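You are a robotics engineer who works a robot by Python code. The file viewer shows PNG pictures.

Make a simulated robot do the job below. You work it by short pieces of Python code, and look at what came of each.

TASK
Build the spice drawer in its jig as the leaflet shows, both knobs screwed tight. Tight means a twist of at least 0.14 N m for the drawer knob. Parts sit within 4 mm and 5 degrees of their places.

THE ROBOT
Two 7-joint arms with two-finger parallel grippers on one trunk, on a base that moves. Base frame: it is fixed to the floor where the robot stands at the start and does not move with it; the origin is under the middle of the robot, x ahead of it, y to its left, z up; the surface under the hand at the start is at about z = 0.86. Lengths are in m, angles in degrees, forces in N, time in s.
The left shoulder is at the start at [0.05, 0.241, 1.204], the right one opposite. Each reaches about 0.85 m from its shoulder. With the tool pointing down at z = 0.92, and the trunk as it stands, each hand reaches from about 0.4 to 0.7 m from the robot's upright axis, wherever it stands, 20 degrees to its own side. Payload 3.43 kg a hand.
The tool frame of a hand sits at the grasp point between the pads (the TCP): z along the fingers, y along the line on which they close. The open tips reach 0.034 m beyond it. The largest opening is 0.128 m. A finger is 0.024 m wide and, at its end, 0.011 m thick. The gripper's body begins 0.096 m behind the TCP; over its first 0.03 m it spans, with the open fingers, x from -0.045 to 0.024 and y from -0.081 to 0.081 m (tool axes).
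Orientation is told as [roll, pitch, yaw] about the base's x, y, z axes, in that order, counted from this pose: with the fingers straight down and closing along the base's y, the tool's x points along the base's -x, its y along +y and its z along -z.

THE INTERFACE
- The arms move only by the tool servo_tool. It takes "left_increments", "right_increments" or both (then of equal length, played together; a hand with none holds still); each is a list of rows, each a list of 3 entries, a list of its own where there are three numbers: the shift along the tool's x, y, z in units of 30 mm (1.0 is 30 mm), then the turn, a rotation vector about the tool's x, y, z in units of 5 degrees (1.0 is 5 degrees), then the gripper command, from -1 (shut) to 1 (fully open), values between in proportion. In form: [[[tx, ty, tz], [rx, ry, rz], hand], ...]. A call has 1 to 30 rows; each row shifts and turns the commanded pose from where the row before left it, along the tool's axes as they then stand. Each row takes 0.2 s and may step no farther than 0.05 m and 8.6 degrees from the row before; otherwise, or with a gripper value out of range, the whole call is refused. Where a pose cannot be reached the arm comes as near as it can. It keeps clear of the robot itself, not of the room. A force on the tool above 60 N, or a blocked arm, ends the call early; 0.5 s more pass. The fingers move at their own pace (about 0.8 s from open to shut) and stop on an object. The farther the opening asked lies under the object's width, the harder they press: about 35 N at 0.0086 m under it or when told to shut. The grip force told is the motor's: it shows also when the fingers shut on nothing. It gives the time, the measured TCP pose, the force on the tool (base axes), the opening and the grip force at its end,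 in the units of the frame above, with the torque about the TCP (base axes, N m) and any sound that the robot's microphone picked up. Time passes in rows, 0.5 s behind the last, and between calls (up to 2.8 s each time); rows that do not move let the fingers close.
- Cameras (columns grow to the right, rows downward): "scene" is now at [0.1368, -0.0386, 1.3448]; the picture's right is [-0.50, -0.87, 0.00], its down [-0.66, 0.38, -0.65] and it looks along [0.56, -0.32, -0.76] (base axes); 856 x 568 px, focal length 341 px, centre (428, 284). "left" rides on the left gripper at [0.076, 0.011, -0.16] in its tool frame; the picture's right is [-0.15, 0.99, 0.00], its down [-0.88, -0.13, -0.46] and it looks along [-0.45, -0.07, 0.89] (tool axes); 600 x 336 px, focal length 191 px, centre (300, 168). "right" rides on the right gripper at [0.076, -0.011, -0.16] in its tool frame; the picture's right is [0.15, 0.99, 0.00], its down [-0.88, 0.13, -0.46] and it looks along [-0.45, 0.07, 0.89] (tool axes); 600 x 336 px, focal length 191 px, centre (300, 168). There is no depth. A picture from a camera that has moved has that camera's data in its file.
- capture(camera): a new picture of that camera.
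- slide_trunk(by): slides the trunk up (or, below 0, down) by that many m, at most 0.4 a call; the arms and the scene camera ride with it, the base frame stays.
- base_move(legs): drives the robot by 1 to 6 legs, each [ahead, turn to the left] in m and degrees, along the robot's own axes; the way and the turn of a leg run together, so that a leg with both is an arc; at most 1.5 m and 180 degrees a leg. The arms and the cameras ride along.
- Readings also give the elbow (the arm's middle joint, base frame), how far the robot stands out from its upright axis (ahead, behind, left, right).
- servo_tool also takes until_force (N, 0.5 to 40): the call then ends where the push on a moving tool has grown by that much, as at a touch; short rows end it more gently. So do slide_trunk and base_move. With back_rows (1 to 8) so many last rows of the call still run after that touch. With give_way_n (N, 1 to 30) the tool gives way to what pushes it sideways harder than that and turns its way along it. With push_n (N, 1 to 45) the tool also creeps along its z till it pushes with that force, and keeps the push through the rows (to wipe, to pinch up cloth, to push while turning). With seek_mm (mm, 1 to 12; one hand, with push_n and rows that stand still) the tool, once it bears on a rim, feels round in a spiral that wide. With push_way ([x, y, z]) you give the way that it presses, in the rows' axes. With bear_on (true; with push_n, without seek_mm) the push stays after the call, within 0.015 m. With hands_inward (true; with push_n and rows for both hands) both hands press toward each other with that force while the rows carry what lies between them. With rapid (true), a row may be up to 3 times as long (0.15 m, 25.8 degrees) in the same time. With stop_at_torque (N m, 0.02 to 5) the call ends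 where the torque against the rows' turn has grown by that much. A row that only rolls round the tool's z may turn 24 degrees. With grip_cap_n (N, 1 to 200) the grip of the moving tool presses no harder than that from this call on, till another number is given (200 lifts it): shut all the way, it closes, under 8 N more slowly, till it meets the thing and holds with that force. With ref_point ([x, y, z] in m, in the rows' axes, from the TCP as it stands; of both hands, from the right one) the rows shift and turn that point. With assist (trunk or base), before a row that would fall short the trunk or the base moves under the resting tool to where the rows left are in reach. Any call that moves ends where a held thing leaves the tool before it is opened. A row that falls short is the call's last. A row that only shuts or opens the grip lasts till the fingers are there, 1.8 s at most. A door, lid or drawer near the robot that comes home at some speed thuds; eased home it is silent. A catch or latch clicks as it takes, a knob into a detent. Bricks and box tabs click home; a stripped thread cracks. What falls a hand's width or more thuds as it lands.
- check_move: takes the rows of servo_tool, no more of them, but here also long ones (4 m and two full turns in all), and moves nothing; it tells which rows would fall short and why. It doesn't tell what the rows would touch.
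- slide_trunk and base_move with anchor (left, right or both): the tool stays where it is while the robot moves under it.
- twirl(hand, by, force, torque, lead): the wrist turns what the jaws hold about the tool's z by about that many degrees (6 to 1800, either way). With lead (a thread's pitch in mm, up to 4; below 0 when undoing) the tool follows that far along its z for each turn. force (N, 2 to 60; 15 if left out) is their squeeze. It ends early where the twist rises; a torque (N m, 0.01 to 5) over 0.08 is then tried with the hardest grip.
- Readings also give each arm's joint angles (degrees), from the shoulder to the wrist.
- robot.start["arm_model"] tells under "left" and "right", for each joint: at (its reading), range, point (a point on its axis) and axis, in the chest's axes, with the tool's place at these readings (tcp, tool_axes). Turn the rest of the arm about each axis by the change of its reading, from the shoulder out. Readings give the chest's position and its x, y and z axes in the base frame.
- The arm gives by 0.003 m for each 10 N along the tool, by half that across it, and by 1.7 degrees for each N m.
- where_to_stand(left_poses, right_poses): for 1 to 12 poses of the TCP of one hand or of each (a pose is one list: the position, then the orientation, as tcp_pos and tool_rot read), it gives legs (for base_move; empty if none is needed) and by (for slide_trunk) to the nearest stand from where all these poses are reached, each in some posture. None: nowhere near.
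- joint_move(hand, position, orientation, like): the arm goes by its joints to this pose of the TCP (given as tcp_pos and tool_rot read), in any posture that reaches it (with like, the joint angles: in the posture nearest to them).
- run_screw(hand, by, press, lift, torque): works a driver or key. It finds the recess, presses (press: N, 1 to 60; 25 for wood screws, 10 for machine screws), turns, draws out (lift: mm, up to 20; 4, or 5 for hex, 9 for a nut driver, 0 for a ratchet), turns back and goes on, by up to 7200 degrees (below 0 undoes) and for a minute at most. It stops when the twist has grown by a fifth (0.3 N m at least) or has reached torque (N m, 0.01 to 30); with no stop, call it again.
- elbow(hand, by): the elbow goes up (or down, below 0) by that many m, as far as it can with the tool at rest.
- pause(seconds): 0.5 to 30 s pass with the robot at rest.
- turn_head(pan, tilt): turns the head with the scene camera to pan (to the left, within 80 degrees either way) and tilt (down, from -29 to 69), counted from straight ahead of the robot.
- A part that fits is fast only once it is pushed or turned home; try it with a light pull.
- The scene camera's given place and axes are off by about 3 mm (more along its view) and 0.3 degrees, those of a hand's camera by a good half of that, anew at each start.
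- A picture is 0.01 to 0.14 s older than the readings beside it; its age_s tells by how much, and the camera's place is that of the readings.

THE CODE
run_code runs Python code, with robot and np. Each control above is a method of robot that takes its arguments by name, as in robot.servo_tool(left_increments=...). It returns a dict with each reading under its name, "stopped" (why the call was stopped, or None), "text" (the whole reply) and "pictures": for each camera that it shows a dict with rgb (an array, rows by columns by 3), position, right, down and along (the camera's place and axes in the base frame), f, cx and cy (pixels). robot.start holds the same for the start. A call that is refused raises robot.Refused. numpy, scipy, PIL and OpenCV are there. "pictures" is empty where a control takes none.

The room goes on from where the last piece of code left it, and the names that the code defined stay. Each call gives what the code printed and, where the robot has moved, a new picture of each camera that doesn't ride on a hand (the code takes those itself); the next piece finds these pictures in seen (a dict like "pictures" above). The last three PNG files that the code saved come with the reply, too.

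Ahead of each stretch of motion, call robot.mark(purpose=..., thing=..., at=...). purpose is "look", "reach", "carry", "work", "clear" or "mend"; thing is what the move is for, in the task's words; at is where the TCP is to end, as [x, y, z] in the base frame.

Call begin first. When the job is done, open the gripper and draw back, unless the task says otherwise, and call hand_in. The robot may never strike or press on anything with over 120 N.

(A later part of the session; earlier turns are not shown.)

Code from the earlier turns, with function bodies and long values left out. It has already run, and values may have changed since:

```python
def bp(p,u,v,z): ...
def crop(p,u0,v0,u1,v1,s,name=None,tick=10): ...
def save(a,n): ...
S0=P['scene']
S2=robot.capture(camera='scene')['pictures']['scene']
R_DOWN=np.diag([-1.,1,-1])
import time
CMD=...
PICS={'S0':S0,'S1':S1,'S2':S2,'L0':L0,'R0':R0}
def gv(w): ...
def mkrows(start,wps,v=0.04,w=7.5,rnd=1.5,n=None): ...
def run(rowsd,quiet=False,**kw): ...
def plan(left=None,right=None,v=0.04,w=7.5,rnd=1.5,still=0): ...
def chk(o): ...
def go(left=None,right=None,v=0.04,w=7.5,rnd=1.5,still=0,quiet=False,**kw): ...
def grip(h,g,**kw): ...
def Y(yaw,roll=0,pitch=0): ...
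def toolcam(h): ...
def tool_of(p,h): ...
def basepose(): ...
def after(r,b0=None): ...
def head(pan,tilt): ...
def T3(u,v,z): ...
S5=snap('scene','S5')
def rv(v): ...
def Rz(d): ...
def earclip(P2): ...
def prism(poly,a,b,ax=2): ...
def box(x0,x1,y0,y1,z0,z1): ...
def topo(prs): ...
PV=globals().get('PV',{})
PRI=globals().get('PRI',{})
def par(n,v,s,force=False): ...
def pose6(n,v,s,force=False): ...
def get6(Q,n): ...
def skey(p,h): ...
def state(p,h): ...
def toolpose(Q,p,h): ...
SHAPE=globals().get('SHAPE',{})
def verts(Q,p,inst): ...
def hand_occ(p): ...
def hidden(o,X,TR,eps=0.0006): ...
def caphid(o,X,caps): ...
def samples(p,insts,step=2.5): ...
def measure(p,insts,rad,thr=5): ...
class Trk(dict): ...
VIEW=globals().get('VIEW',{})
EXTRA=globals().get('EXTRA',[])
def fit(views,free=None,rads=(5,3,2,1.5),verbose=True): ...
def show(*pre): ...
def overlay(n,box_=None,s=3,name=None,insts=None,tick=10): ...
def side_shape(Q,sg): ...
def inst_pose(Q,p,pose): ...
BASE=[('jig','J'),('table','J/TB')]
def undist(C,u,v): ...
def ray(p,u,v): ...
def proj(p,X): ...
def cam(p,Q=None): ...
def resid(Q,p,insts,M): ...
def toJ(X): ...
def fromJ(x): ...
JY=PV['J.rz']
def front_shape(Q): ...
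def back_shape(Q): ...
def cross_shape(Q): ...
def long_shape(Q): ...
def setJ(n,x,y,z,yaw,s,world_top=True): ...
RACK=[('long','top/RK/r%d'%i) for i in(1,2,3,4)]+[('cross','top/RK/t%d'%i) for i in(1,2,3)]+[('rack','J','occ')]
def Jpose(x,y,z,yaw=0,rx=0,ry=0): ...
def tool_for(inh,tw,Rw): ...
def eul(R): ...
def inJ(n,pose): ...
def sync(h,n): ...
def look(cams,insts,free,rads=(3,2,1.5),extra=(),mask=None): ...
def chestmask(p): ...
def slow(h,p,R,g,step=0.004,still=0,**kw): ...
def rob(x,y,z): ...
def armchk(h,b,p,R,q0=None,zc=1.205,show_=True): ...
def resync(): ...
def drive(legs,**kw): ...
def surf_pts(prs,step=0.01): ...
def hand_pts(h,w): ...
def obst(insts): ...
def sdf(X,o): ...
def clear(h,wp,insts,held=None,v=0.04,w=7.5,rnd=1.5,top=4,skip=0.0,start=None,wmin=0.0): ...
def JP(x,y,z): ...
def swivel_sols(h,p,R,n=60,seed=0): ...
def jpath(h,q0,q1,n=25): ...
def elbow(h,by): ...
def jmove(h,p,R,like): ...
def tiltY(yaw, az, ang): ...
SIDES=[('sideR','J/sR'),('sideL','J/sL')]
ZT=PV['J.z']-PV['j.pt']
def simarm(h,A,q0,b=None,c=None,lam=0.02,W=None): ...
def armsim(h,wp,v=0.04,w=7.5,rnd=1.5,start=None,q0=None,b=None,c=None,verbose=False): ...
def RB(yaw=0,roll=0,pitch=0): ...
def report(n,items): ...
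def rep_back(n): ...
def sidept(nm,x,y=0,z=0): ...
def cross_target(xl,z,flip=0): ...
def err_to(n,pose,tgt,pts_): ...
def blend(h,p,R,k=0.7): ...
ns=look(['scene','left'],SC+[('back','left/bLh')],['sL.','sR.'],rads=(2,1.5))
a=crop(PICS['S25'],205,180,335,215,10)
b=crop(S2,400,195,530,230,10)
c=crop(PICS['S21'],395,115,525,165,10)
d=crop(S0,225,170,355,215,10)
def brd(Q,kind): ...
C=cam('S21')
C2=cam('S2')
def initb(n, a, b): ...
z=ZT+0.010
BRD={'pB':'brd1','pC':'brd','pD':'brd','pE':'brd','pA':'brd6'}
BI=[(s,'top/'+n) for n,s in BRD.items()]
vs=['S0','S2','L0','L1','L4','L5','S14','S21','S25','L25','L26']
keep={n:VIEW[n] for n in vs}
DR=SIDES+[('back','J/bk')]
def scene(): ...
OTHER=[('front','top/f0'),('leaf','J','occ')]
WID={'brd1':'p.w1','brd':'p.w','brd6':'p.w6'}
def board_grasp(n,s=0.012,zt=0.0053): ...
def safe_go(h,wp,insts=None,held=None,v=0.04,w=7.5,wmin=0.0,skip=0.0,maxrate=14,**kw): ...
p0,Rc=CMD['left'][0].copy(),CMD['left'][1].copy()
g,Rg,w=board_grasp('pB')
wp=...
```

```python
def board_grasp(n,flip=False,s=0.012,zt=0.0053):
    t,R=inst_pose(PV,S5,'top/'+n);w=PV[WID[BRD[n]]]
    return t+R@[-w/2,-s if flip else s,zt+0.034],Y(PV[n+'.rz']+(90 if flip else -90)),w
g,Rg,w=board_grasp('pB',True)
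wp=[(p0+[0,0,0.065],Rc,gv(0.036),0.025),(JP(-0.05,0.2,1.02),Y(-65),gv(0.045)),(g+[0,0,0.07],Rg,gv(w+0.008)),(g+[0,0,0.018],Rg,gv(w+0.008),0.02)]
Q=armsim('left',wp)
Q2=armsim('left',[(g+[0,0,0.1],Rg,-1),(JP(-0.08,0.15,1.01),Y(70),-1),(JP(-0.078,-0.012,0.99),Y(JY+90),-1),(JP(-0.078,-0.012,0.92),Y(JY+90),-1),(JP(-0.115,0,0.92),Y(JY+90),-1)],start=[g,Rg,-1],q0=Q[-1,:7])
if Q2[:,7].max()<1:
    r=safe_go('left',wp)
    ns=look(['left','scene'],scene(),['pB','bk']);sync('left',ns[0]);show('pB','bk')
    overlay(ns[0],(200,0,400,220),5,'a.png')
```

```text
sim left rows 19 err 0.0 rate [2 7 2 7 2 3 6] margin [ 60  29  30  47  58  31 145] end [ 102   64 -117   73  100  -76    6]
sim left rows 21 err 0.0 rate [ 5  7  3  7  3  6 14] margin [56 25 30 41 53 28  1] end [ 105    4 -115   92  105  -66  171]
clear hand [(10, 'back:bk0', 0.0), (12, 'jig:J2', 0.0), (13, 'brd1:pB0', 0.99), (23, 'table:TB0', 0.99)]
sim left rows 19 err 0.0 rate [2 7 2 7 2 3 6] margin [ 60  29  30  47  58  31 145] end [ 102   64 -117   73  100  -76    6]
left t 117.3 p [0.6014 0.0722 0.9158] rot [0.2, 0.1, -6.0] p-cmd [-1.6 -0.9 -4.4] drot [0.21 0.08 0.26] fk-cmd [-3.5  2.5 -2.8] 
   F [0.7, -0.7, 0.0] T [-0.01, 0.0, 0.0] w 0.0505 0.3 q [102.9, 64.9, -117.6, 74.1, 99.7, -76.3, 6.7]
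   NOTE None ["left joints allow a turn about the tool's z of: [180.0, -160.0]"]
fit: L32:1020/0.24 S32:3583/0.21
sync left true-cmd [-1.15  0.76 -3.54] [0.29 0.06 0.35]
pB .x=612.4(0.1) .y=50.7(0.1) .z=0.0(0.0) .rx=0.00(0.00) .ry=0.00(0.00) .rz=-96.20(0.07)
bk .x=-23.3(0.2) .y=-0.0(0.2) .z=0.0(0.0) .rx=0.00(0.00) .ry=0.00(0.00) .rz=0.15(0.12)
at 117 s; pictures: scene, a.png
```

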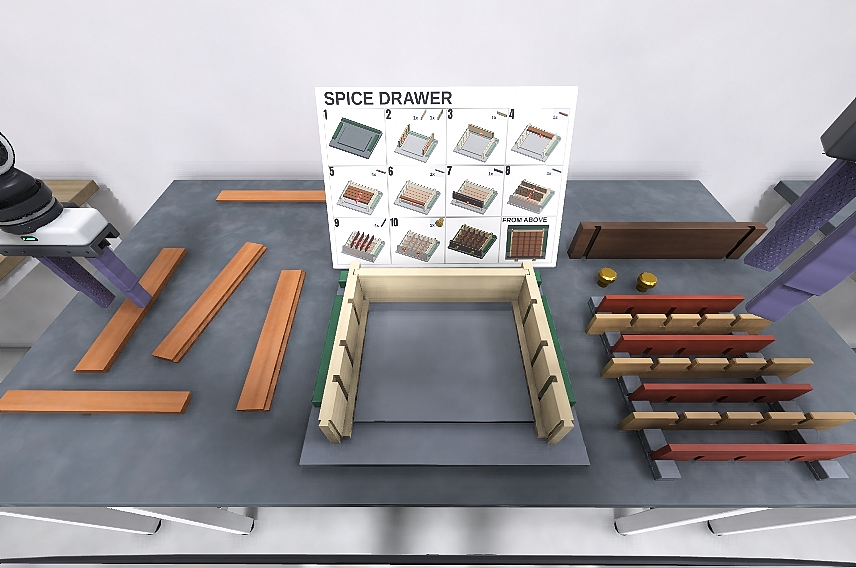

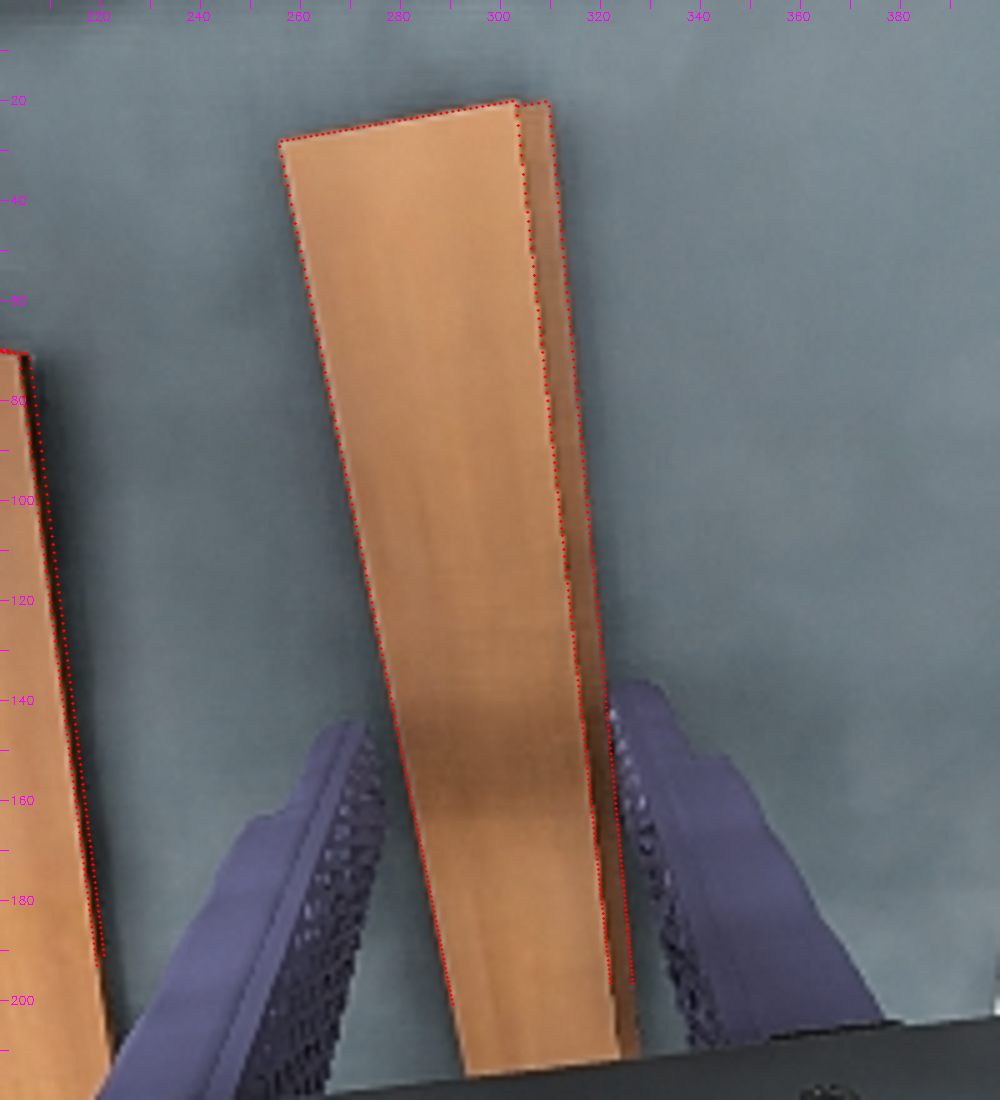

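```python
g,Rg,w=board_grasp('pB',True)
p1,R1=blend('left',g+[0,0,0.009],Rg,0.8)
rows=mkrows(CMD['left'],[(p1,R1,gv(w+0.0055)),(p1-[0,0,0.0125],R1,gv(w+0.0055))],v=0.0022,rnd=0)
r=run({'left':rows},until_force=2)
ns=look(['left'],scene(),['pB'],rads=(2,1.5));sync('left',ns[0]);print('tip height',(CMD['left'][0][2]-0.034-ZT)*1e3,(CMD['left'][0]-g)*1e3)
overlay(ns[0],(200,0,400,220),5,'a.png')
```

```text
left t 119.5 p [0.6023 0.0733 0.9002] rot [-0.2, 0.1, -6.5] p-cmd [-0.3  0.1  1.5] drot [-0.24  0.11 -0.36] fk-cmd [-2.7  3.4  0.8] 
   F [0.0, -0.2, 0.5] T [0.02, 0.02, 0.0] w 0.0473 0.1 q [100.1, 64.3, -117.3, 72.6, 100.3, -74.2, 5.2]
   NOTE None ["left joints allow a turn about the tool's z of: [170.0, -170.0]"]
fit: L33:715/0.34
sync left true-cmd [-0.99  1.8   0.81] [-0.36  0.18 -0.18]
tip height 2.6059994029410394 [-1.1675  1.9627 -2.694 ]
at 120 s; pictures: scene, a.png
```

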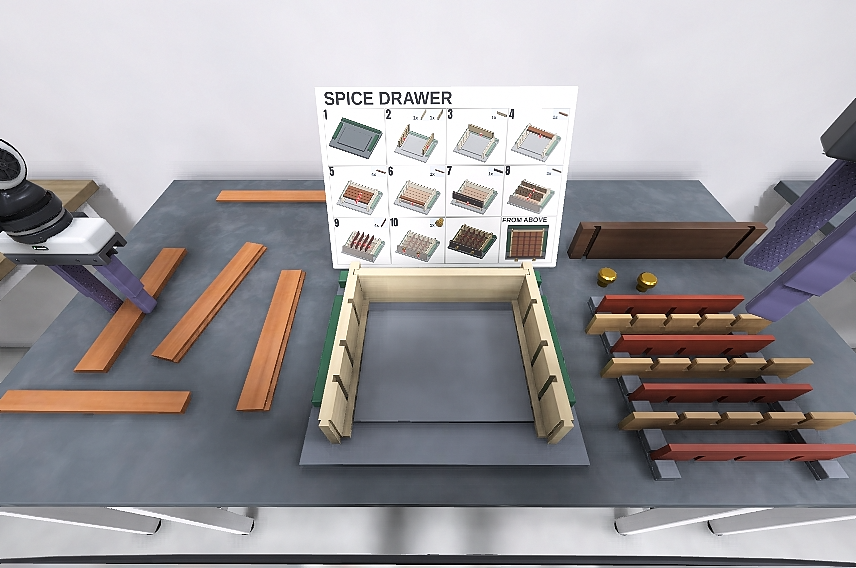

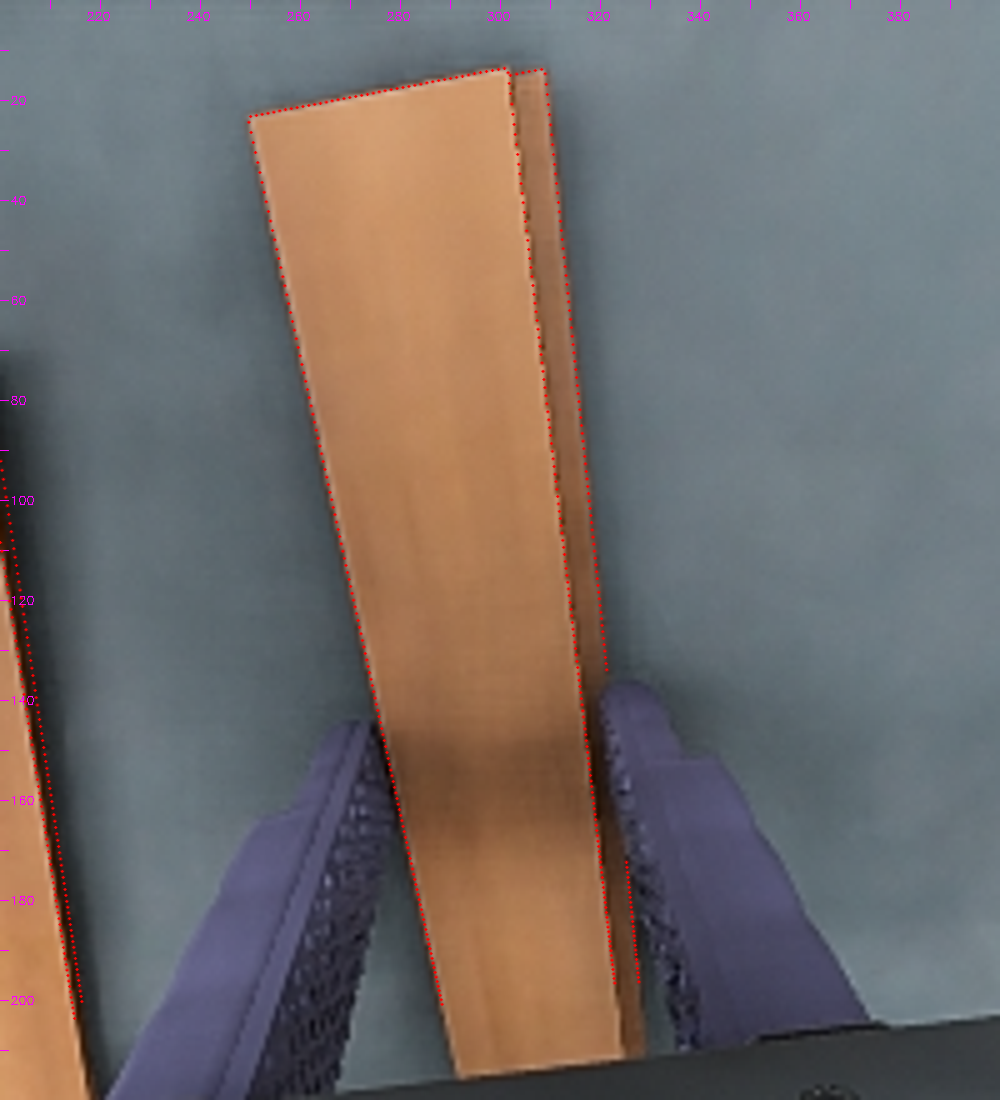

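```python
p1=g.copy();p1[2]=CMD['left'][0][2]-0.0035;p1[:2]=CMD['left'][0][:2]+0.6*(g-CMD['left'][0])[:2]
r=slow('left',p1,CMD['left'][1],gv(w+0.0055),step=0.0008,still=1,until_force=2)
ns=look(['left'],scene(),['pB'],rads=(2,1.5));sync('left',ns[0]);print('tip height',(CMD['left'][0][2]-0.034-ZT)*1e3,(CMD['left'][0]-g)*1e3)
```

```text
left t 120.5 p [0.6017 0.0725 0.8993] rot [-0.2, 0.1, -6.5] p-cmd [-0.6 -1.3  3.3] drot [ 0.11 -0.07 -0.17] fk-cmd [-2.1  2.5  3.4] 
   F [-0.2, -0.9, -0.6] T [0.03, -0.02, 0.05] w 0.0473 0.1 q [100.1, 64.3, -117.3, 72.7, 100.2, -74.1, 5.4]
   NOTE stopped in row 2 (left hand): the force on the tool changed by as much as was asked; the commanded pose now lies on the row's line, as far along as the tool got ["left joints allow a turn about the tool's z of: [170.0, -170.0]", "stopped in row 2 (left hand): the force on the tool changed by as much as was asked; the commanded pose now lies on the row's line, as far along as the tool got"]
fit: L34:722/0.25
sync left true-cmd [ 1.43  1.24 -0.09] [-0.04  0.07  0.02]
tip height 2.308694821643531 [ 0.3998  0.7332 -2.9913]
at 121 s; pictures: scene
```

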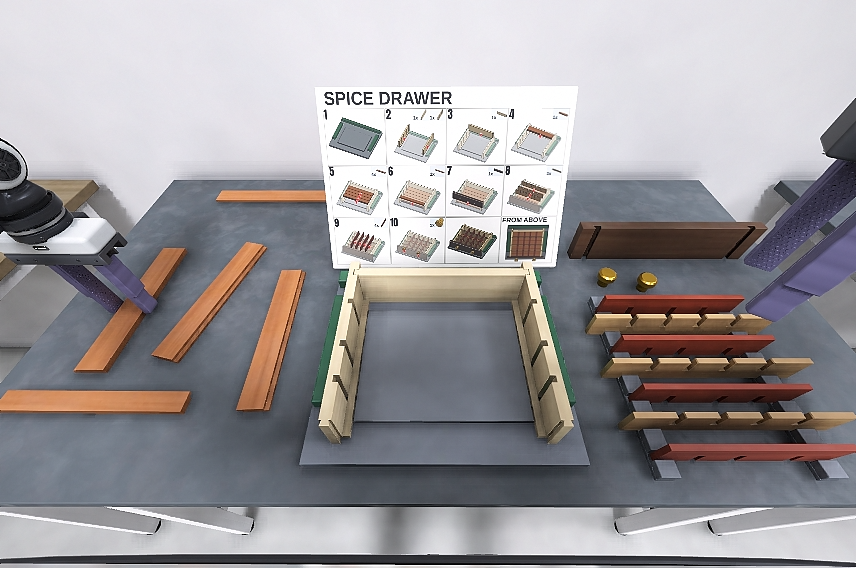

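```python
def c_table(Q): return np.array([(Q['J.z']-Q['j.pt']-0.8601)/0.0002])
EXTRA[:]=[c_table]
for k in list(PRI):
    if k.startswith(('sRh.z','sLh.z','bLh.z','bRh.z')): PRI[k]=(PV[k]-0.002,0.005)
GV=['S0','S2','L0','R0','L1','L2','L3','L5','S5','L11','S14','R15','R16','R17','S17','R22','R24','S24','S25','L26','R26','S26','L27','S27','L28','R28','S28','L31','L32']
t0=time.time();fit(GV,rads=(2,));print(time.time()-t0)
show('m_scene','m_left','m_right','J.','j.','s.','b.','f.','p.','sRh','sLh','bLh','bRh','f0','sL.','sR.','bk')
```

```text
fit: S0:2669/0.18 S2:2359/0.23 L0:817/0.20 R0:451/0.32 L1:471/0.20 L2:140/0.23 L3:142/0.22 L5:2022/0.24 S5:3361/0.19 L11:1654/0.21 S14:3536/0.19 R15:832/0.48 R16:717/0.35 R17:565/0.32 S17:893/0.20 R22:714/0.41 R24:496/0.37 S24:943/0.20 S25:3391/0.19 L26:751/0.19 R26:433/0.34 S26:2827/0.22 L27:822/0.23 S27:2784/0.21 L28:582/0.24 R28:1106/0.39 S28:3152/0.20 L31:722/0.26 L32:1021/0.19
107.95999932289124
m_scene .x=0.8(0.1) .y=1.7(0.2) .z=-0.9(0.1) .rx=0.14(0.01) .ry=-0.02(0.01) .rz=-0.06(0.00) .f=1000.0(0.7) .k=0.0(0.2)
m_left .x=0.6(0.2) .y=-1.0(0.2) .z=-1.4(0.2) .rx=0.17(0.03) .ry=0.18(0.02) .rz=0.01(0.02) .f=1000.0(1.1) .k=0.0(0.5)
m_right .x=-2.1(0.2) .y=1.8(0.3) .z=-3.2(0.3) .rx=0.08(0.04) .ry=0.23(0.03) .rz=0.16(0.03) .f=1000.0(1.6) .k=0.0(0.8)
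J. x=586.8(0.1) y=-449.8(0.1) z=872.8(0.2) rx=0.00(0.00) ry=0.00(0.00) rz=-5.83(0.01)
j. pf=280.9(0.1) pb=28.0(0.2) pw=179.6(0.0) pt=12.4(0.1) qf=230.4(0.1) qb=52.3(0.1) qw=118.5(0.1) qt=6.5(0.1) rh=20.2(0.1) rt=28.3(0.1) bw=174.8(0.1) sf=210.6(0.1) sb=30.9(0.1) si=146.2(0.1) bt=24.4(0.1)
s. t=14.8(0.0) H=69.5(0.1) L=249.5(0.1) tl=6.9(0.1) tn=7.8(0.3) tt=11.6(0.1) d0=22.4(0.1) dm=9.4(0.2) db=13.2(0.3) dd=7.3(0.1) g1=80.0(0.1) g2=150.1(0.1) g3=200.1(0.1) gw=8.7(0.1) gd=7.2(0.0) lb=30.7(0.2) lw=10.2(0.1) lh=6.9(0.1)
b. t=14.7(0.1) H=69.8(0.1) w=129.3(0.1) tl=7.2(0.1) tn=7.7(0.2) tt=11.2(0.2)
f. t=18.6(0.1) H=77.1(0.1) w=164.7(0.1) g=137.6(0.1) dm=9.3(0.2) db=13.9(0.4) dd=7.2(0.2)
p. L=258.9(0.1) t=9.9(0.1) h=5.0(0.1) w=36.4(0.1) lw=6.1(0.1) rw=6.1(0.2) w1=42.4(0.1) w6=28.5(0.1)
sRh .x=-113.4(0.2) .y=0.1(0.1) .z=-69.3(0.4) .rx=0.03(0.06) .ry=0.01(0.12) .rz=180.06(0.03)
sLh .x=130.6(0.3) .y=0.2(0.2) .z=-69.7(0.8) .rx=0.04(0.11) .ry=-0.39(0.17) .rz=0.01(0.06)
bLh .x=23.8(0.2) .y=0.1(0.2) .z=-69.3(0.3) .rx=-0.13(0.07) .ry=0.04(0.08) .rz=-89.98(0.05)
bRh .x=-35.0(0.3) .y=-34.2(0.2) .z=-32.8(0.3) .rx=0.01(0.13) .ry=-89.83(0.17) .rz=-90.27(0.07)
f0 .x=629.2(0.1) .y=-876.7(0.1) .z=0.0(0.0) .rx=0.00(0.00) .ry=0.00(0.00) .rz=174.14(0.03)
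sL. x=-0.7(0.1) y=138.0(0.1) z=0.0(0.0) rx=0.00(0.00) ry=0.00(0.00) rz=-0.04(0.02)
sR. x=-0.6(0.1) y=-137.9(0.1) z=0.0(0.0) rx=0.00(0.00) ry=0.00(0.00) rz=-0.09(0.02)
bk .x=-23.3(0.2) .y=-0.0(0.2) .z=0.0(0.0) .rx=0.00(0.00) .ry=0.00(0.00) .rz=0.15(0.12)
at 121 s; pictures: none, as the robot has not moved
```

```python
ZT=PV['J.z']-PV['j.pt']
def take_board(n,flip):
    r=grip('left',-1,quiet=True);w=PV[WID[BRD[n]]];print('width',r['left_grip_width'],'expected',round(w,4),r['left_gripper_force'],r['left_force'])
    assert abs(r['left_grip_width']-w+0.0005)<0.0025
    tt,Rt=CMD['left'][:2];U=Rt@R_DOWN;t,R=inst_pose(PV,S5,'top/'+n);d=U.T@(t-tt);print('in hand',d*1e3)
    pose6(n+'h',[d[0],(-w/2 if flip else w/2),-0.039,0,0,-90 if flip else 90],[.002,.0003,.001,.5,1.0,.2],True)
    return BRD.pop(n)
kind=take_board('pB',True)
BZ=0.0066
def board_target(xb,z):
    a=sidept('sL',xb);b=sidept('sR',xb);return Jpose(xb,(a[1]+b[1])/2,z,0)
pt,Rt=tool_for('pBh',*board_target(-0.056,0.0697+0.005))
tt=CMD['left'][0]
robot.mark(purpose='carry',thing='first floor board',at=(pt-[0,0,0.068]).tolist())
wp=[(tt+[0,0,0.04],CMD['left'][1],-1,0.02),(JP(-0.06,0.40,1.01),Y(15),-1),(JP(-0.08,0.10,1.02),Y(72),-1),(pt+[0,0,0.025],Rt,-1),(pt,Rt,-1,0.012)]
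r=safe_go('left',wp,held=(kind,'pBh'),wmin=0.042,skip=0.1)
ns=look(['left','scene'],scene()+[(kind,'left/pBh')],['pBh']);sync('left',ns[0]);show('pBh')
e=err_to(ns[0],'left/pBh',board_target(-0.056,0.0697),[[0,0.129,0],[0,-0.129,0]])
overlay(ns[0],(200,0,400,220),5,'a.png');overlay(ns[1],(325,225,555,355),6,'b.png')
```

```text
width 0.0415 expected 0.0424 34.8 [-0.7, 0.8, -0.4]
in hand [ 12.4816 -21.6212 -38.8908]
clear hand [(18, 'back:bk0', 0.99), (29, 'table:TB0', 0.0), (41, 'sideL:sL0', 0.57), (62, 'brd:pC0', 0.1)]
clear part [(5, 'sideL:sL0', 0.99), (5, 'sideR:sR0', 0.99), (23, 'table:TB0', 0.0), (26, 'back:bk0', 0.99)]
sim left rows 20 err 0.0 rate [ 3  7  1  7  2  3 14] margin [55 26 30 41 50 28 10] end [ 110    3 -110   82  113  -75  162]
left t 126.2 p [ 0.51   -0.4564  0.987 ] rot [-0.1, 0.0, 84.3] p-cmd [ 1.3 -2.2  0.5] drot [-0.01 -0.1   0.13] fk-cmd [ 1.7  0.  -0.4] 
   F [-0.4, -0.5, -0.7] T [0.01, -0.03, 0.0] w 0.0415 35.1 q [107.5, 3.1, -109.4, 81.9, 110.5, -75.0, 163.2]
   NOTE None ["left joints allow a turn about the tool's z of: [330.0, -10.0]"]
fit: L35:660/0.25 S35:3261/0.21
sync left true-cmd [ 0.64 -0.52  0.29] [-0.05 -0.08  0.02]
pBh .x=12.2(0.1) .y=-21.1(0.1) .z=-39.1(0.3) .rx=0.07(0.21) .ry=-0.16(0.65) .rz=-89.94(0.08)
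err mm [[0.45, -0.8, 5.32], [0.83, -0.8, 5.17]] rot [ 0.03 -0.24  0.09]
at 126 s; pictures: scene, a.png, b.png
```

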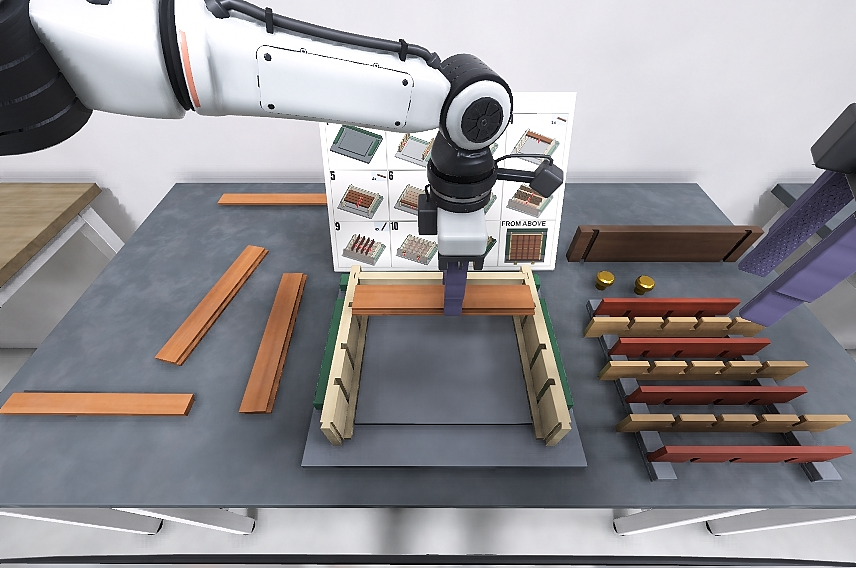

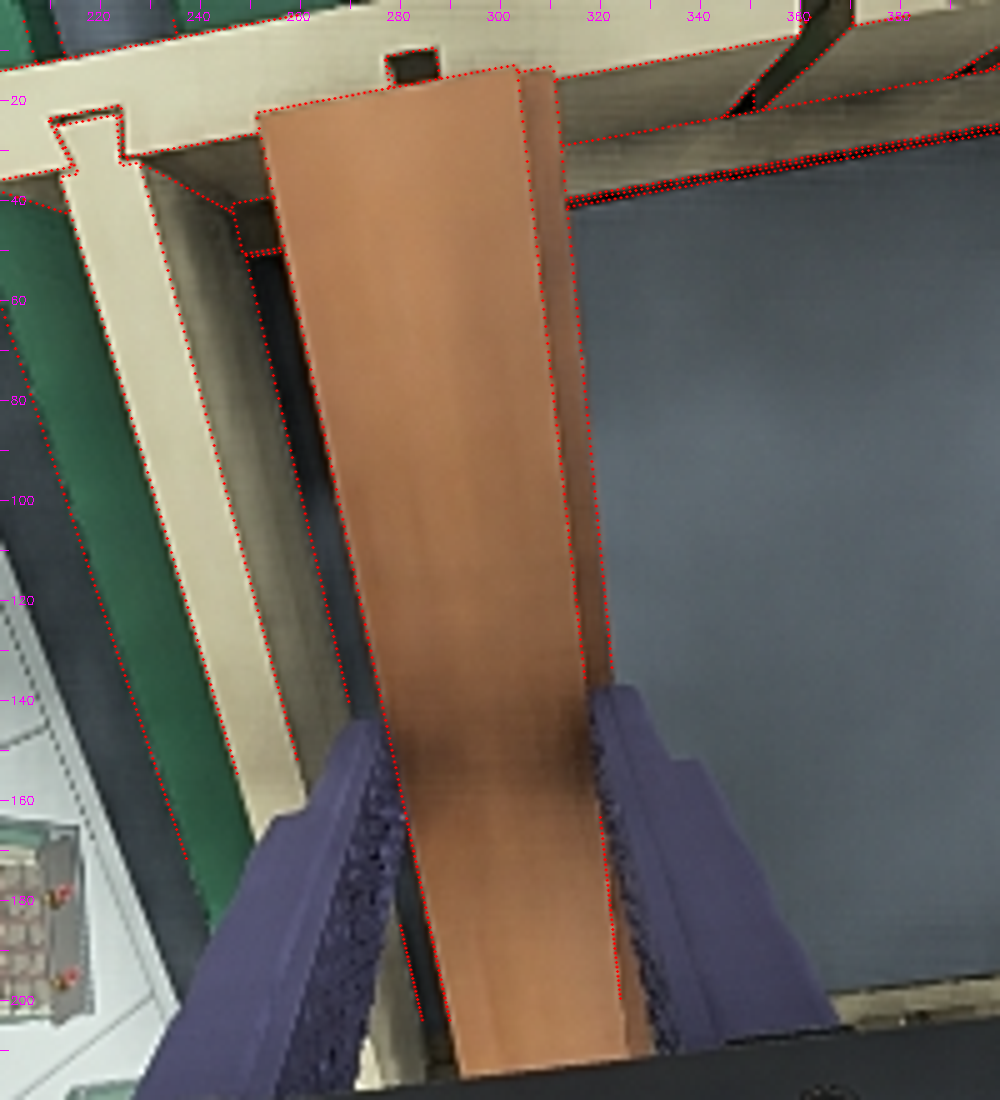

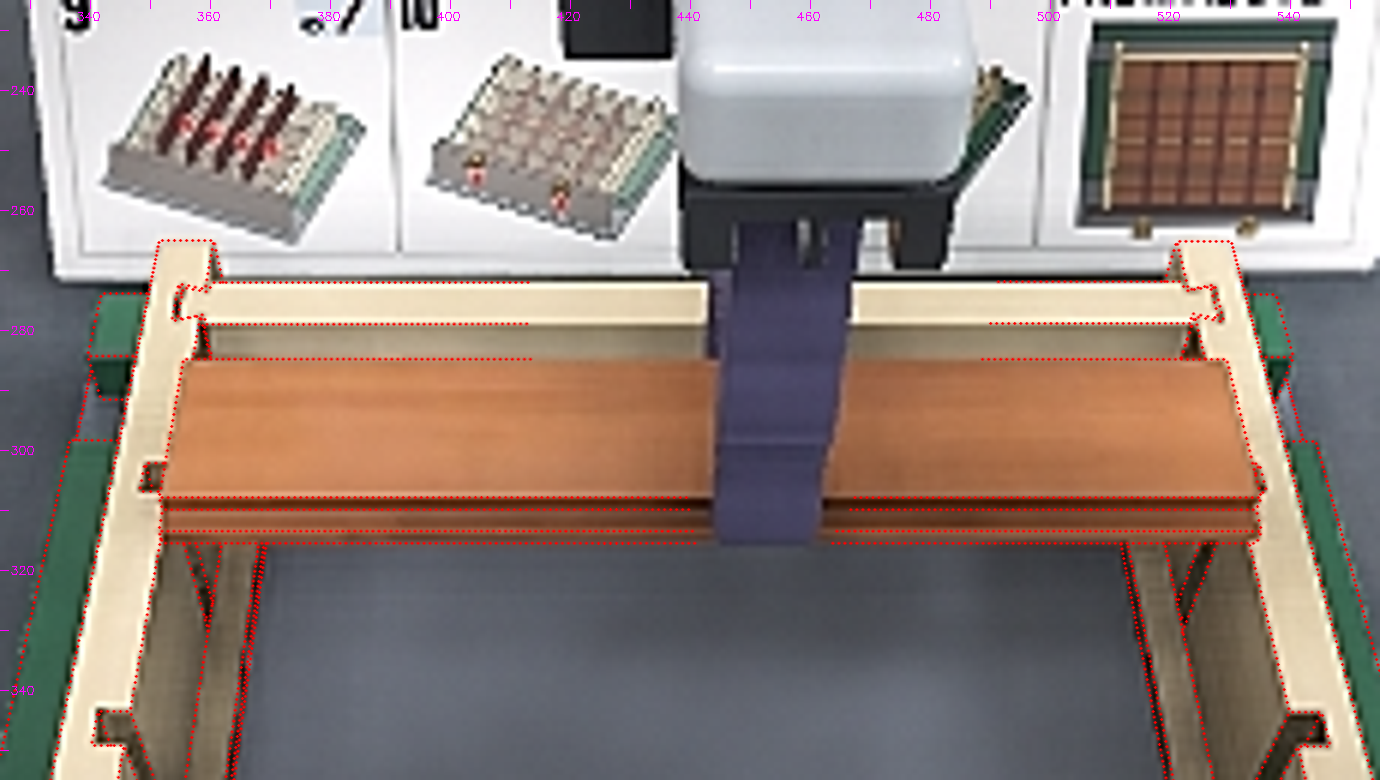

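```python
p1,R1=blend('left',*tool_for('pBh',*board_target(-0.056,0.0697+0.002)),0.85)
p2=p1-[0,0,0.0697+0.002-BZ+0.002]
rows=mkrows(CMD['left'],[(p1,R1,-1,0.002),(p1-[0,0,0.006],R1,-1,0.003),(p2+[0,0,0.006],R1,-1,0.005),(p2,R1,-1,0.002)],rnd=0)
r=run({'left':rows},until_force=2)
ns=look(['left','scene'],scene()+[(kind,'left/pBh')],['pBh'],rads=(2,1.5));sync('left',ns[0]);show('pBh')
e=err_to(ns[0],'left/pBh',board_target(-0.056,BZ),[[0,0.129,0],[0,-0.129,0]])
```

```text
left t 130.4 p [ 0.5069 -0.4552  0.919 ] rot [-0.1, 0.1, 84.1] p-cmd [-2.1 -1.2  2.5] drot [-0.05 -0.22 -0.02] fk-cmd [-0.6  0.8  2.2] 
   F [1.1, -0.1, 0.1] T [0.01, 0.01, 0.01] w 0.0415 35.4 q [101.9, 1.7, -114.2, 81.9, 106.1, -68.6, 164.7]
   NOTE stopped in row 18 (left hand): the force on the tool changed by as much as was asked; the commanded pose now lies on the row's line, as far along as the tool got ["left joints allow a turn about the tool's z of: [330.0, -10.0]", "stopped in row 18 (left hand): the force on the tool changed by as much as was asked; the commanded pose now lies on the row's line, as far along as the tool got"]
fit: L36:613/0.24 S36:3017/0.23
sync left true-cmd [0.1  1.   0.57] [0.02 0.11 0.06]
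pBh .x=12.6(0.2) .y=-21.0(0.1) .z=-38.1(0.4) .rx=0.15(0.24) .ry=-0.17(0.79) .rz=-89.94(0.09)
err mm [[-2.02, -0.1, 2.14], [-1.76, -0.1, 1.91]] rot [ 0.05 -0.16  0.06]
at 130 s; pictures: scene
```

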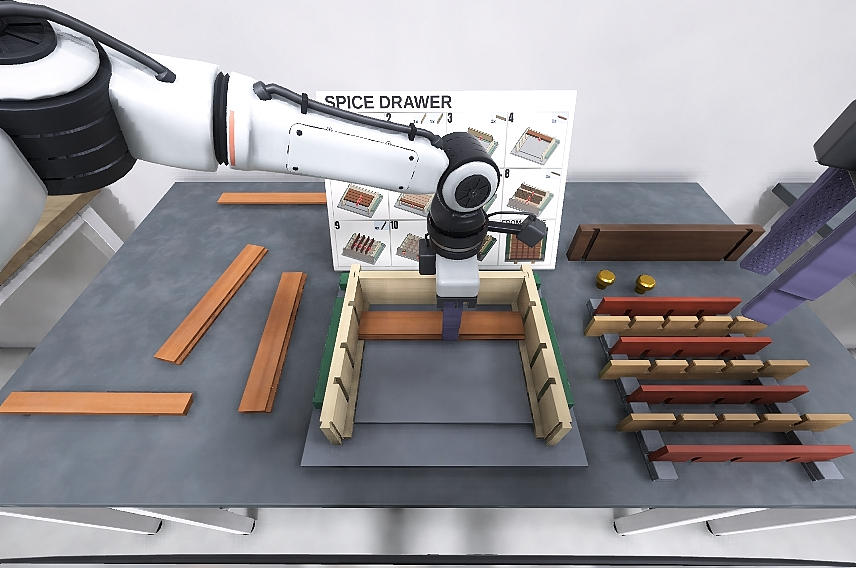

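```python
pose6('q1',[-0.058,0,0.007,0,0,0],[.003,.001,.001,0,0,.5],True)
DR=SIDES+[('back','J/bk'),('brd1','J/q1')]
r=grip('left',gv(0.0475),quiet=True)
tt,Rc=CMD['left'][0].copy(),CMD['left'][1].copy();ZJ=PV['J.z']
zp=ZJ+0.0065+0.002+0.034
robot.mark(purpose='work',thing='first floor board',at=JP(-0.091,0,zp).tolist())
wp=[(tt+[0,0,0.014],Rc,gv(0.0475),0.007),(JP(-0.105,-0.005,tt[2]+0.018),Y(JY+50),gv(0.055)),(JP(-0.125,0,zp+0.010),Y(JY+4),gv(0.06)),(JP(-0.125,0,zp),Y(JY),gv(0.06),0.005)]
r=safe_go('left',wp)
ns=look(['left','scene'],scene(),['q1']);sync('left',ns[0]);show('q1');print(toJ(CMD['left'][0])-[0,0,0.034])
overlay(ns[0],(150,0,450,220),4,'a.png')
```

```text
clear hand [(-4, 'brd1:q10', 0.0), (2, 'jig:J1', 0.99), (5, 'back:bk0', 0.0), (8, 'jig:J0', 0.99)]
sim left rows 17 err 0.0 rate [1 1 1 1 1 1 7] margin [67 25 33 49 57 43  8] end [  99    7 -110   95   98  -71   85]
left t 135.1 p [ 0.4637 -0.4375  0.9166] rot [0.0, 0.1, -6.0] p-cmd [ 1.3 -0.4  1.3] drot [ 0.01  0.1  -0.16] fk-cmd [ 2.3  0.5 -0.1] 
   F [-0.1, 0.0, 0.1] T [0.02, -0.03, 0.0] w 0.0595 0.1 q [98.7, 7.0, -108.9, 94.2, 97.8, -71.8, 84.5]
   NOTE None ["left joints allow a turn about the tool's z of: [250.0, -90.0]"]
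fit: L37:1675/0.25 S37:2942/0.20
sync left true-cmd [ 1.41 -0.3   0.34] [ 0.11  0.16 -0.14]
q1 .x=-57.5(0.3) .y=1.3(0.2) .z=8.9(0.3) .rx=0.00(0.00) .ry=0.00(0.00) .rz=0.40(0.19)
[-0.1236 -0.0002  0.0088]
at 135 s; pictures: scene, a.png
```

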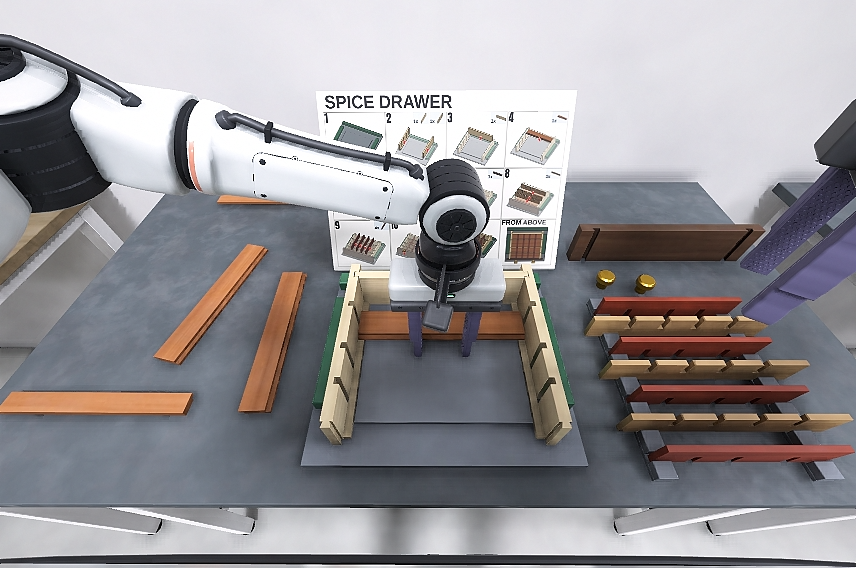

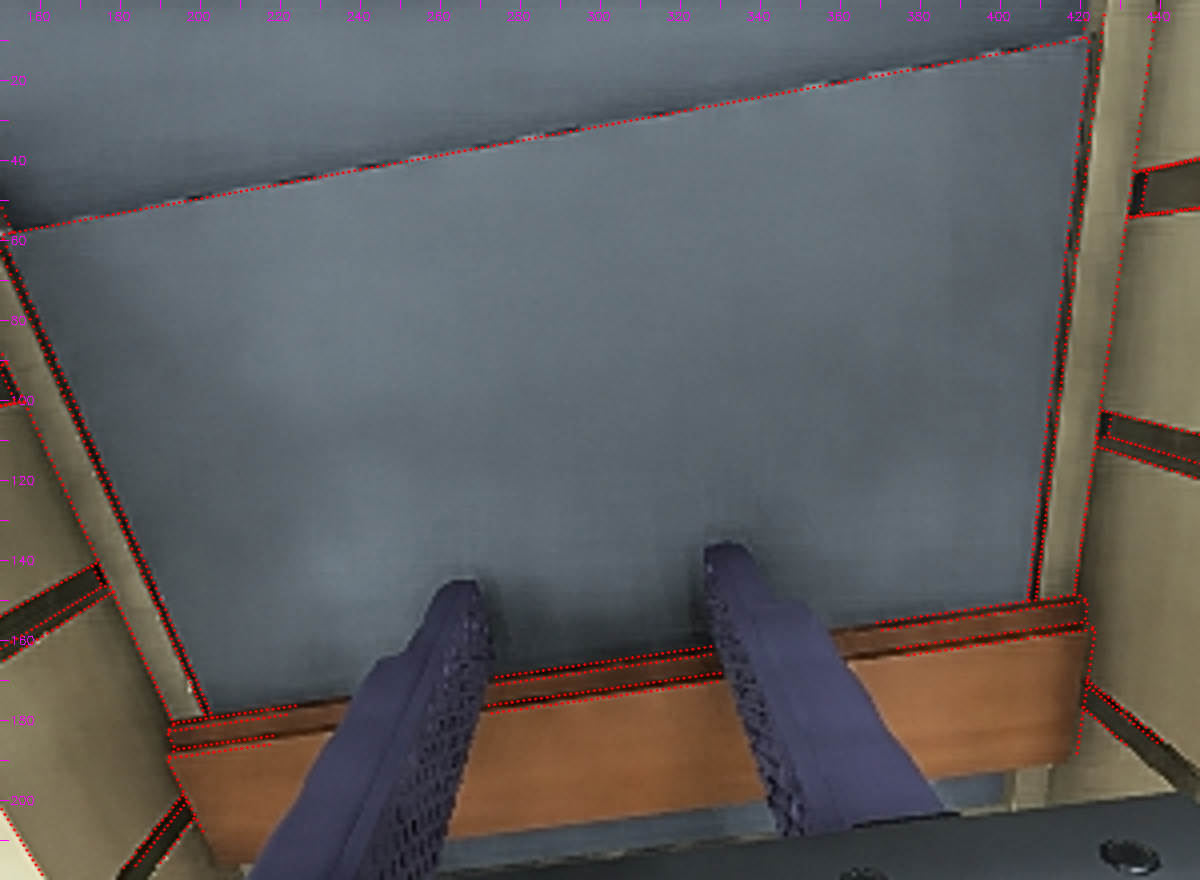

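```python
zp=CMD['left'][0][2]+0.0005
r=slow('left',JP(-0.0308-0.0485-0.012+0.003,0,zp),Y(JY),gv(0.06),step=0.003,until_force=3)
pose6('q1',[-0.0315,0,0.008,0,0,0],[.003,.001,.001,0,0,.5],True)
ns=look(['left','scene'],scene(),['q1','bk','sL.','sR.']);sync('left',ns[0]);show('q1','bk','sL.','sR.');print(toJ(CMD['left'][0])-[0,0,0.034])
overlay(ns[0],(150,100,450,220),4,'a.png');overlay(ns[1],(325,255,555,355),6,'b.png')
```

```text
left t 138.3 p [ 0.4965 -0.4411  0.9158] rot [-0.1, 0.3, -5.7] p-cmd [-2.4 -0.3 -0.3] drot [-0.07  0.31  0.14] fk-cmd [-2.2  2.2  1.3] 
   F [-0.1, -1.0, 0.3] T [-0.02, -0.02, 0.01] w 0.0595 0.0 q [97.5, 6.0, -108.8, 86.4, 99.3, -72.7, 77.8]
   NOTE stopped in row 12 (left hand): the force on the tool changed by as much as was asked; the commanded pose now lies on the row's line, as far along as the tool got ["left joints allow a turn about the tool's z of: [250.0, -110.0]", "stopped in row 12 (left hand): the force on the tool changed by as much as was asked; the commanded pose now lies on the row's line, as far along as the tool got"]
fit: L38:1663/0.20 S38:2958/0.18
sync left true-cmd [0.44 0.39 0.02] [ 0.21  0.06 -0.15]
q1 .x=-30.2(0.2) .y=-0.1(0.2) .z=7.5(0.2) .rx=0.00(0.00) .ry=0.00(0.00) .rz=0.03(0.14)
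bk .x=-23.1(0.3) .y=-0.3(0.3) .z=0.0(0.0) .rx=0.00(0.00) .ry=0.00(0.00) .rz=0.06(0.14)
sL. x=-0.6(0.1) y=137.7(0.1) z=0.0(0.0) rx=0.00(0.00) ry=0.00(0.00) rz=-0.09(0.04)
sR. x=-0.6(0.1) y=-137.8(0.1) z=0.0(0.0) rx=0.00(0.00) ry=0.00(0.00) rz=-0.07(0.04)
[-0.0903 -0.0001  0.009 ]
at 138 s; pictures: scene, a.png, b.png
```

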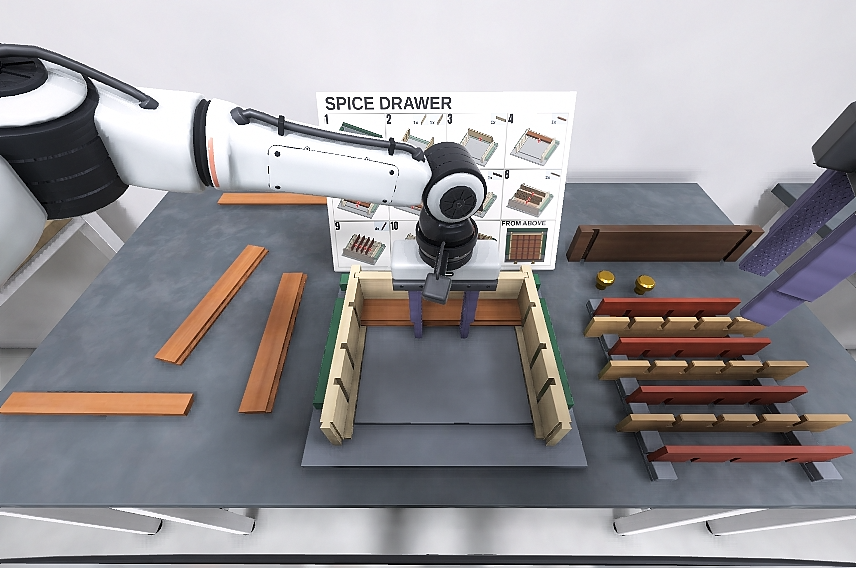

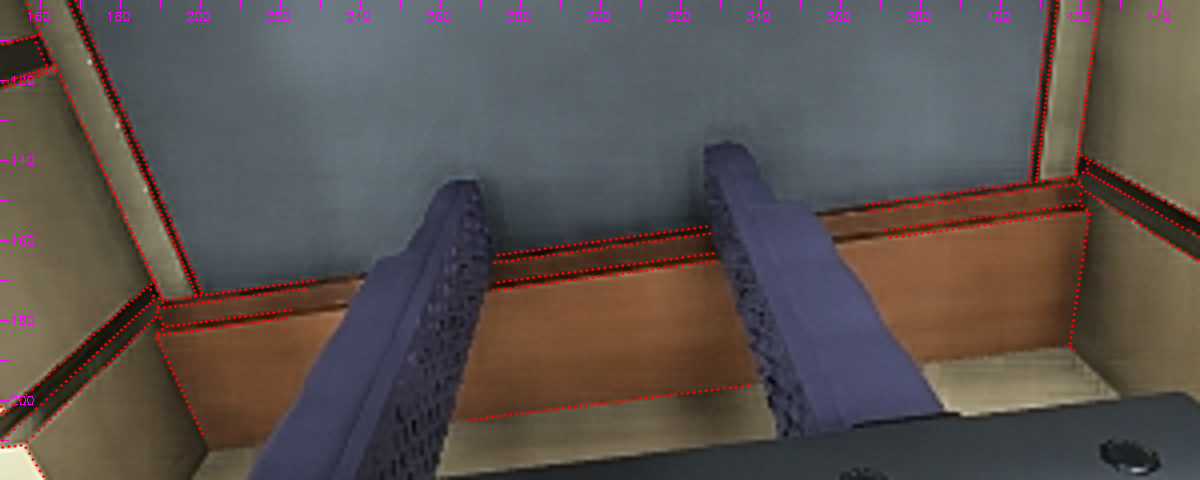

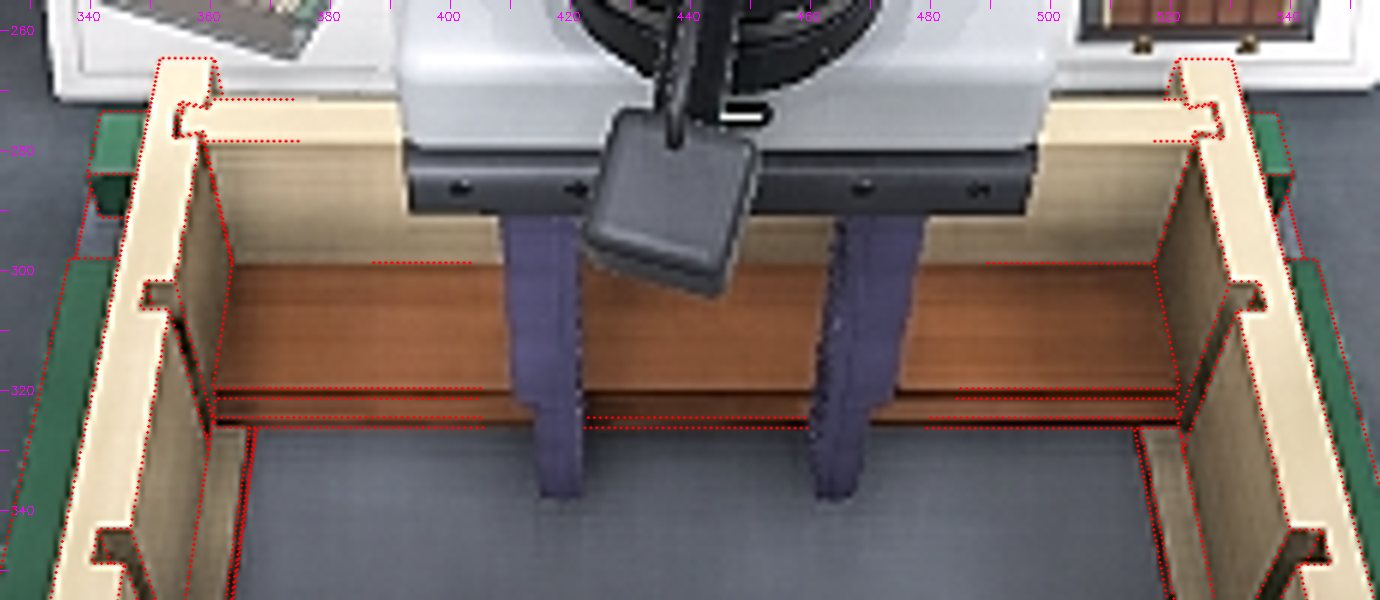

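```python
BZ=0.0078
def pick_board(n,flip,via,thing='middle floor board',v=0.04):
    g,Rg,w=board_grasp(n,flip)
    robot.mark(purpose='reach',thing=thing,at=g.tolist())
    r=safe_go('left',via+[(g+[0,0,0.06],Rg,gv(w+0.007)),(g+[0,0,0.014],Rg,gv(w+0.0055),0.018)],v=v)
    ns=look(['left','scene'],scene(),[n]);sync('left',ns[0])
    g,Rg,w=board_grasp(n,flip);print('hover err',(CMD['left'][0]-g)*1e3)
    p1,R1=blend('left',g+[0,0,0.008],Rg,0.8)
    rows=mkrows(CMD['left'],[(p1,R1,gv(w+0.0055),0.003),(p1-[0,0,0.011],R1,gv(w+0.0055),0.002)],rnd=0)
    r=run({'left':rows},until_force=2,quiet=True)
    ns=look(['left'],scene(),[n],rads=(2,1.5));sync('left',ns[0]);print('tip height',(CMD['left'][0][2]-0.034-ZT)*1e3,(CMD['left'][0]-g)*1e3)
    return ns
tt=CMD['left'][0].copy()
via=[(tt+Rz(JY)@[-0.006,0,0.02],Y(JY),gv(0.06),0.012),(JP(-0.10,0.0,1.0),Y(JY),gv(0.05)),(JP(-0.095,0.17,1.005),Y(JY+1),gv(0.045))]
ns=pick_board('pD',False,via)
overlay(ns[0],(200,0,400,220),5,'a.png')
```

```text
clear hand [(0, 'brd1:q10', 0.0), (2, 'jig:J1', 0.0), (9, 'brd:pD0', 0.99), (9, 'jig:J0', 0.0)]
sim left rows 14 err 0.0 rate [4 7 3 5 3 3 4] margin [62 28 33 34 59 34 93] end [ 101   51 -114  109   92  -73   58]
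left t 141.5 p [ 0.5168 -0.1724  0.9128] rot [-0.3, -0.5, -3.7] p-cmd [-3.  -0.2 -0.9] drot [-0.33 -0.48  0.02] fk-cmd [-4.2  3.3 -0.9] 
   F [-0.3, 0.3, 0.0] T [-0.01, 0.03, 0.0] w 0.0435 0.0 q [101.5, 52.4, -114.7, 110.1, 91.2, -72.7, 58.2]
   NOTE None ["left joints allow a turn about the tool's z of: [230.0, -110.0]"]
fit: L39:955/0.24 S39:3189/0.21
sync left true-cmd [-1.75  0.83 -0.47] [-0.22 -0.45 -0.02]
hover err [-1.7023  0.7208 13.5253]
left t 143.8 p [ 0.5204 -0.1747  0.8981] rot [-0.3, 0.1, -3.3] p-cmd [ 1.  -2.8  1.4] drot [-0.25  0.21  0.37] fk-cmd [-0.5  2.3  2. ] 
   F [0.3, 0.4, 0.2] T [-0.04, 0.0, 0.01] w 0.0425 0.0 q [99.5, 51.5, -114.9, 108.4, 90.4, -71.4, 58.2]
   NOTE stopped in row 8 (left hand): the force on the tool changed by as much as was asked; the commanded pose now lies on the row's line, as far along as the tool got ["left joints allow a turn about the tool's z of: [230.0, -110.0]", "stopped in row 8 (left hand): the force on the tool changed by as much as was asked; the commanded pose now lies on the row's line, as far along as the tool got"]
fit: L40:895/0.42
sync left true-cmd [ 0.14  1.63 -0.58] [-0.13  0.01  0.03]
tip height 3.1435106387323053 [ 0.8358 -0.9979 -2.1565]
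at 144 s; pictures: scene, a.png
```

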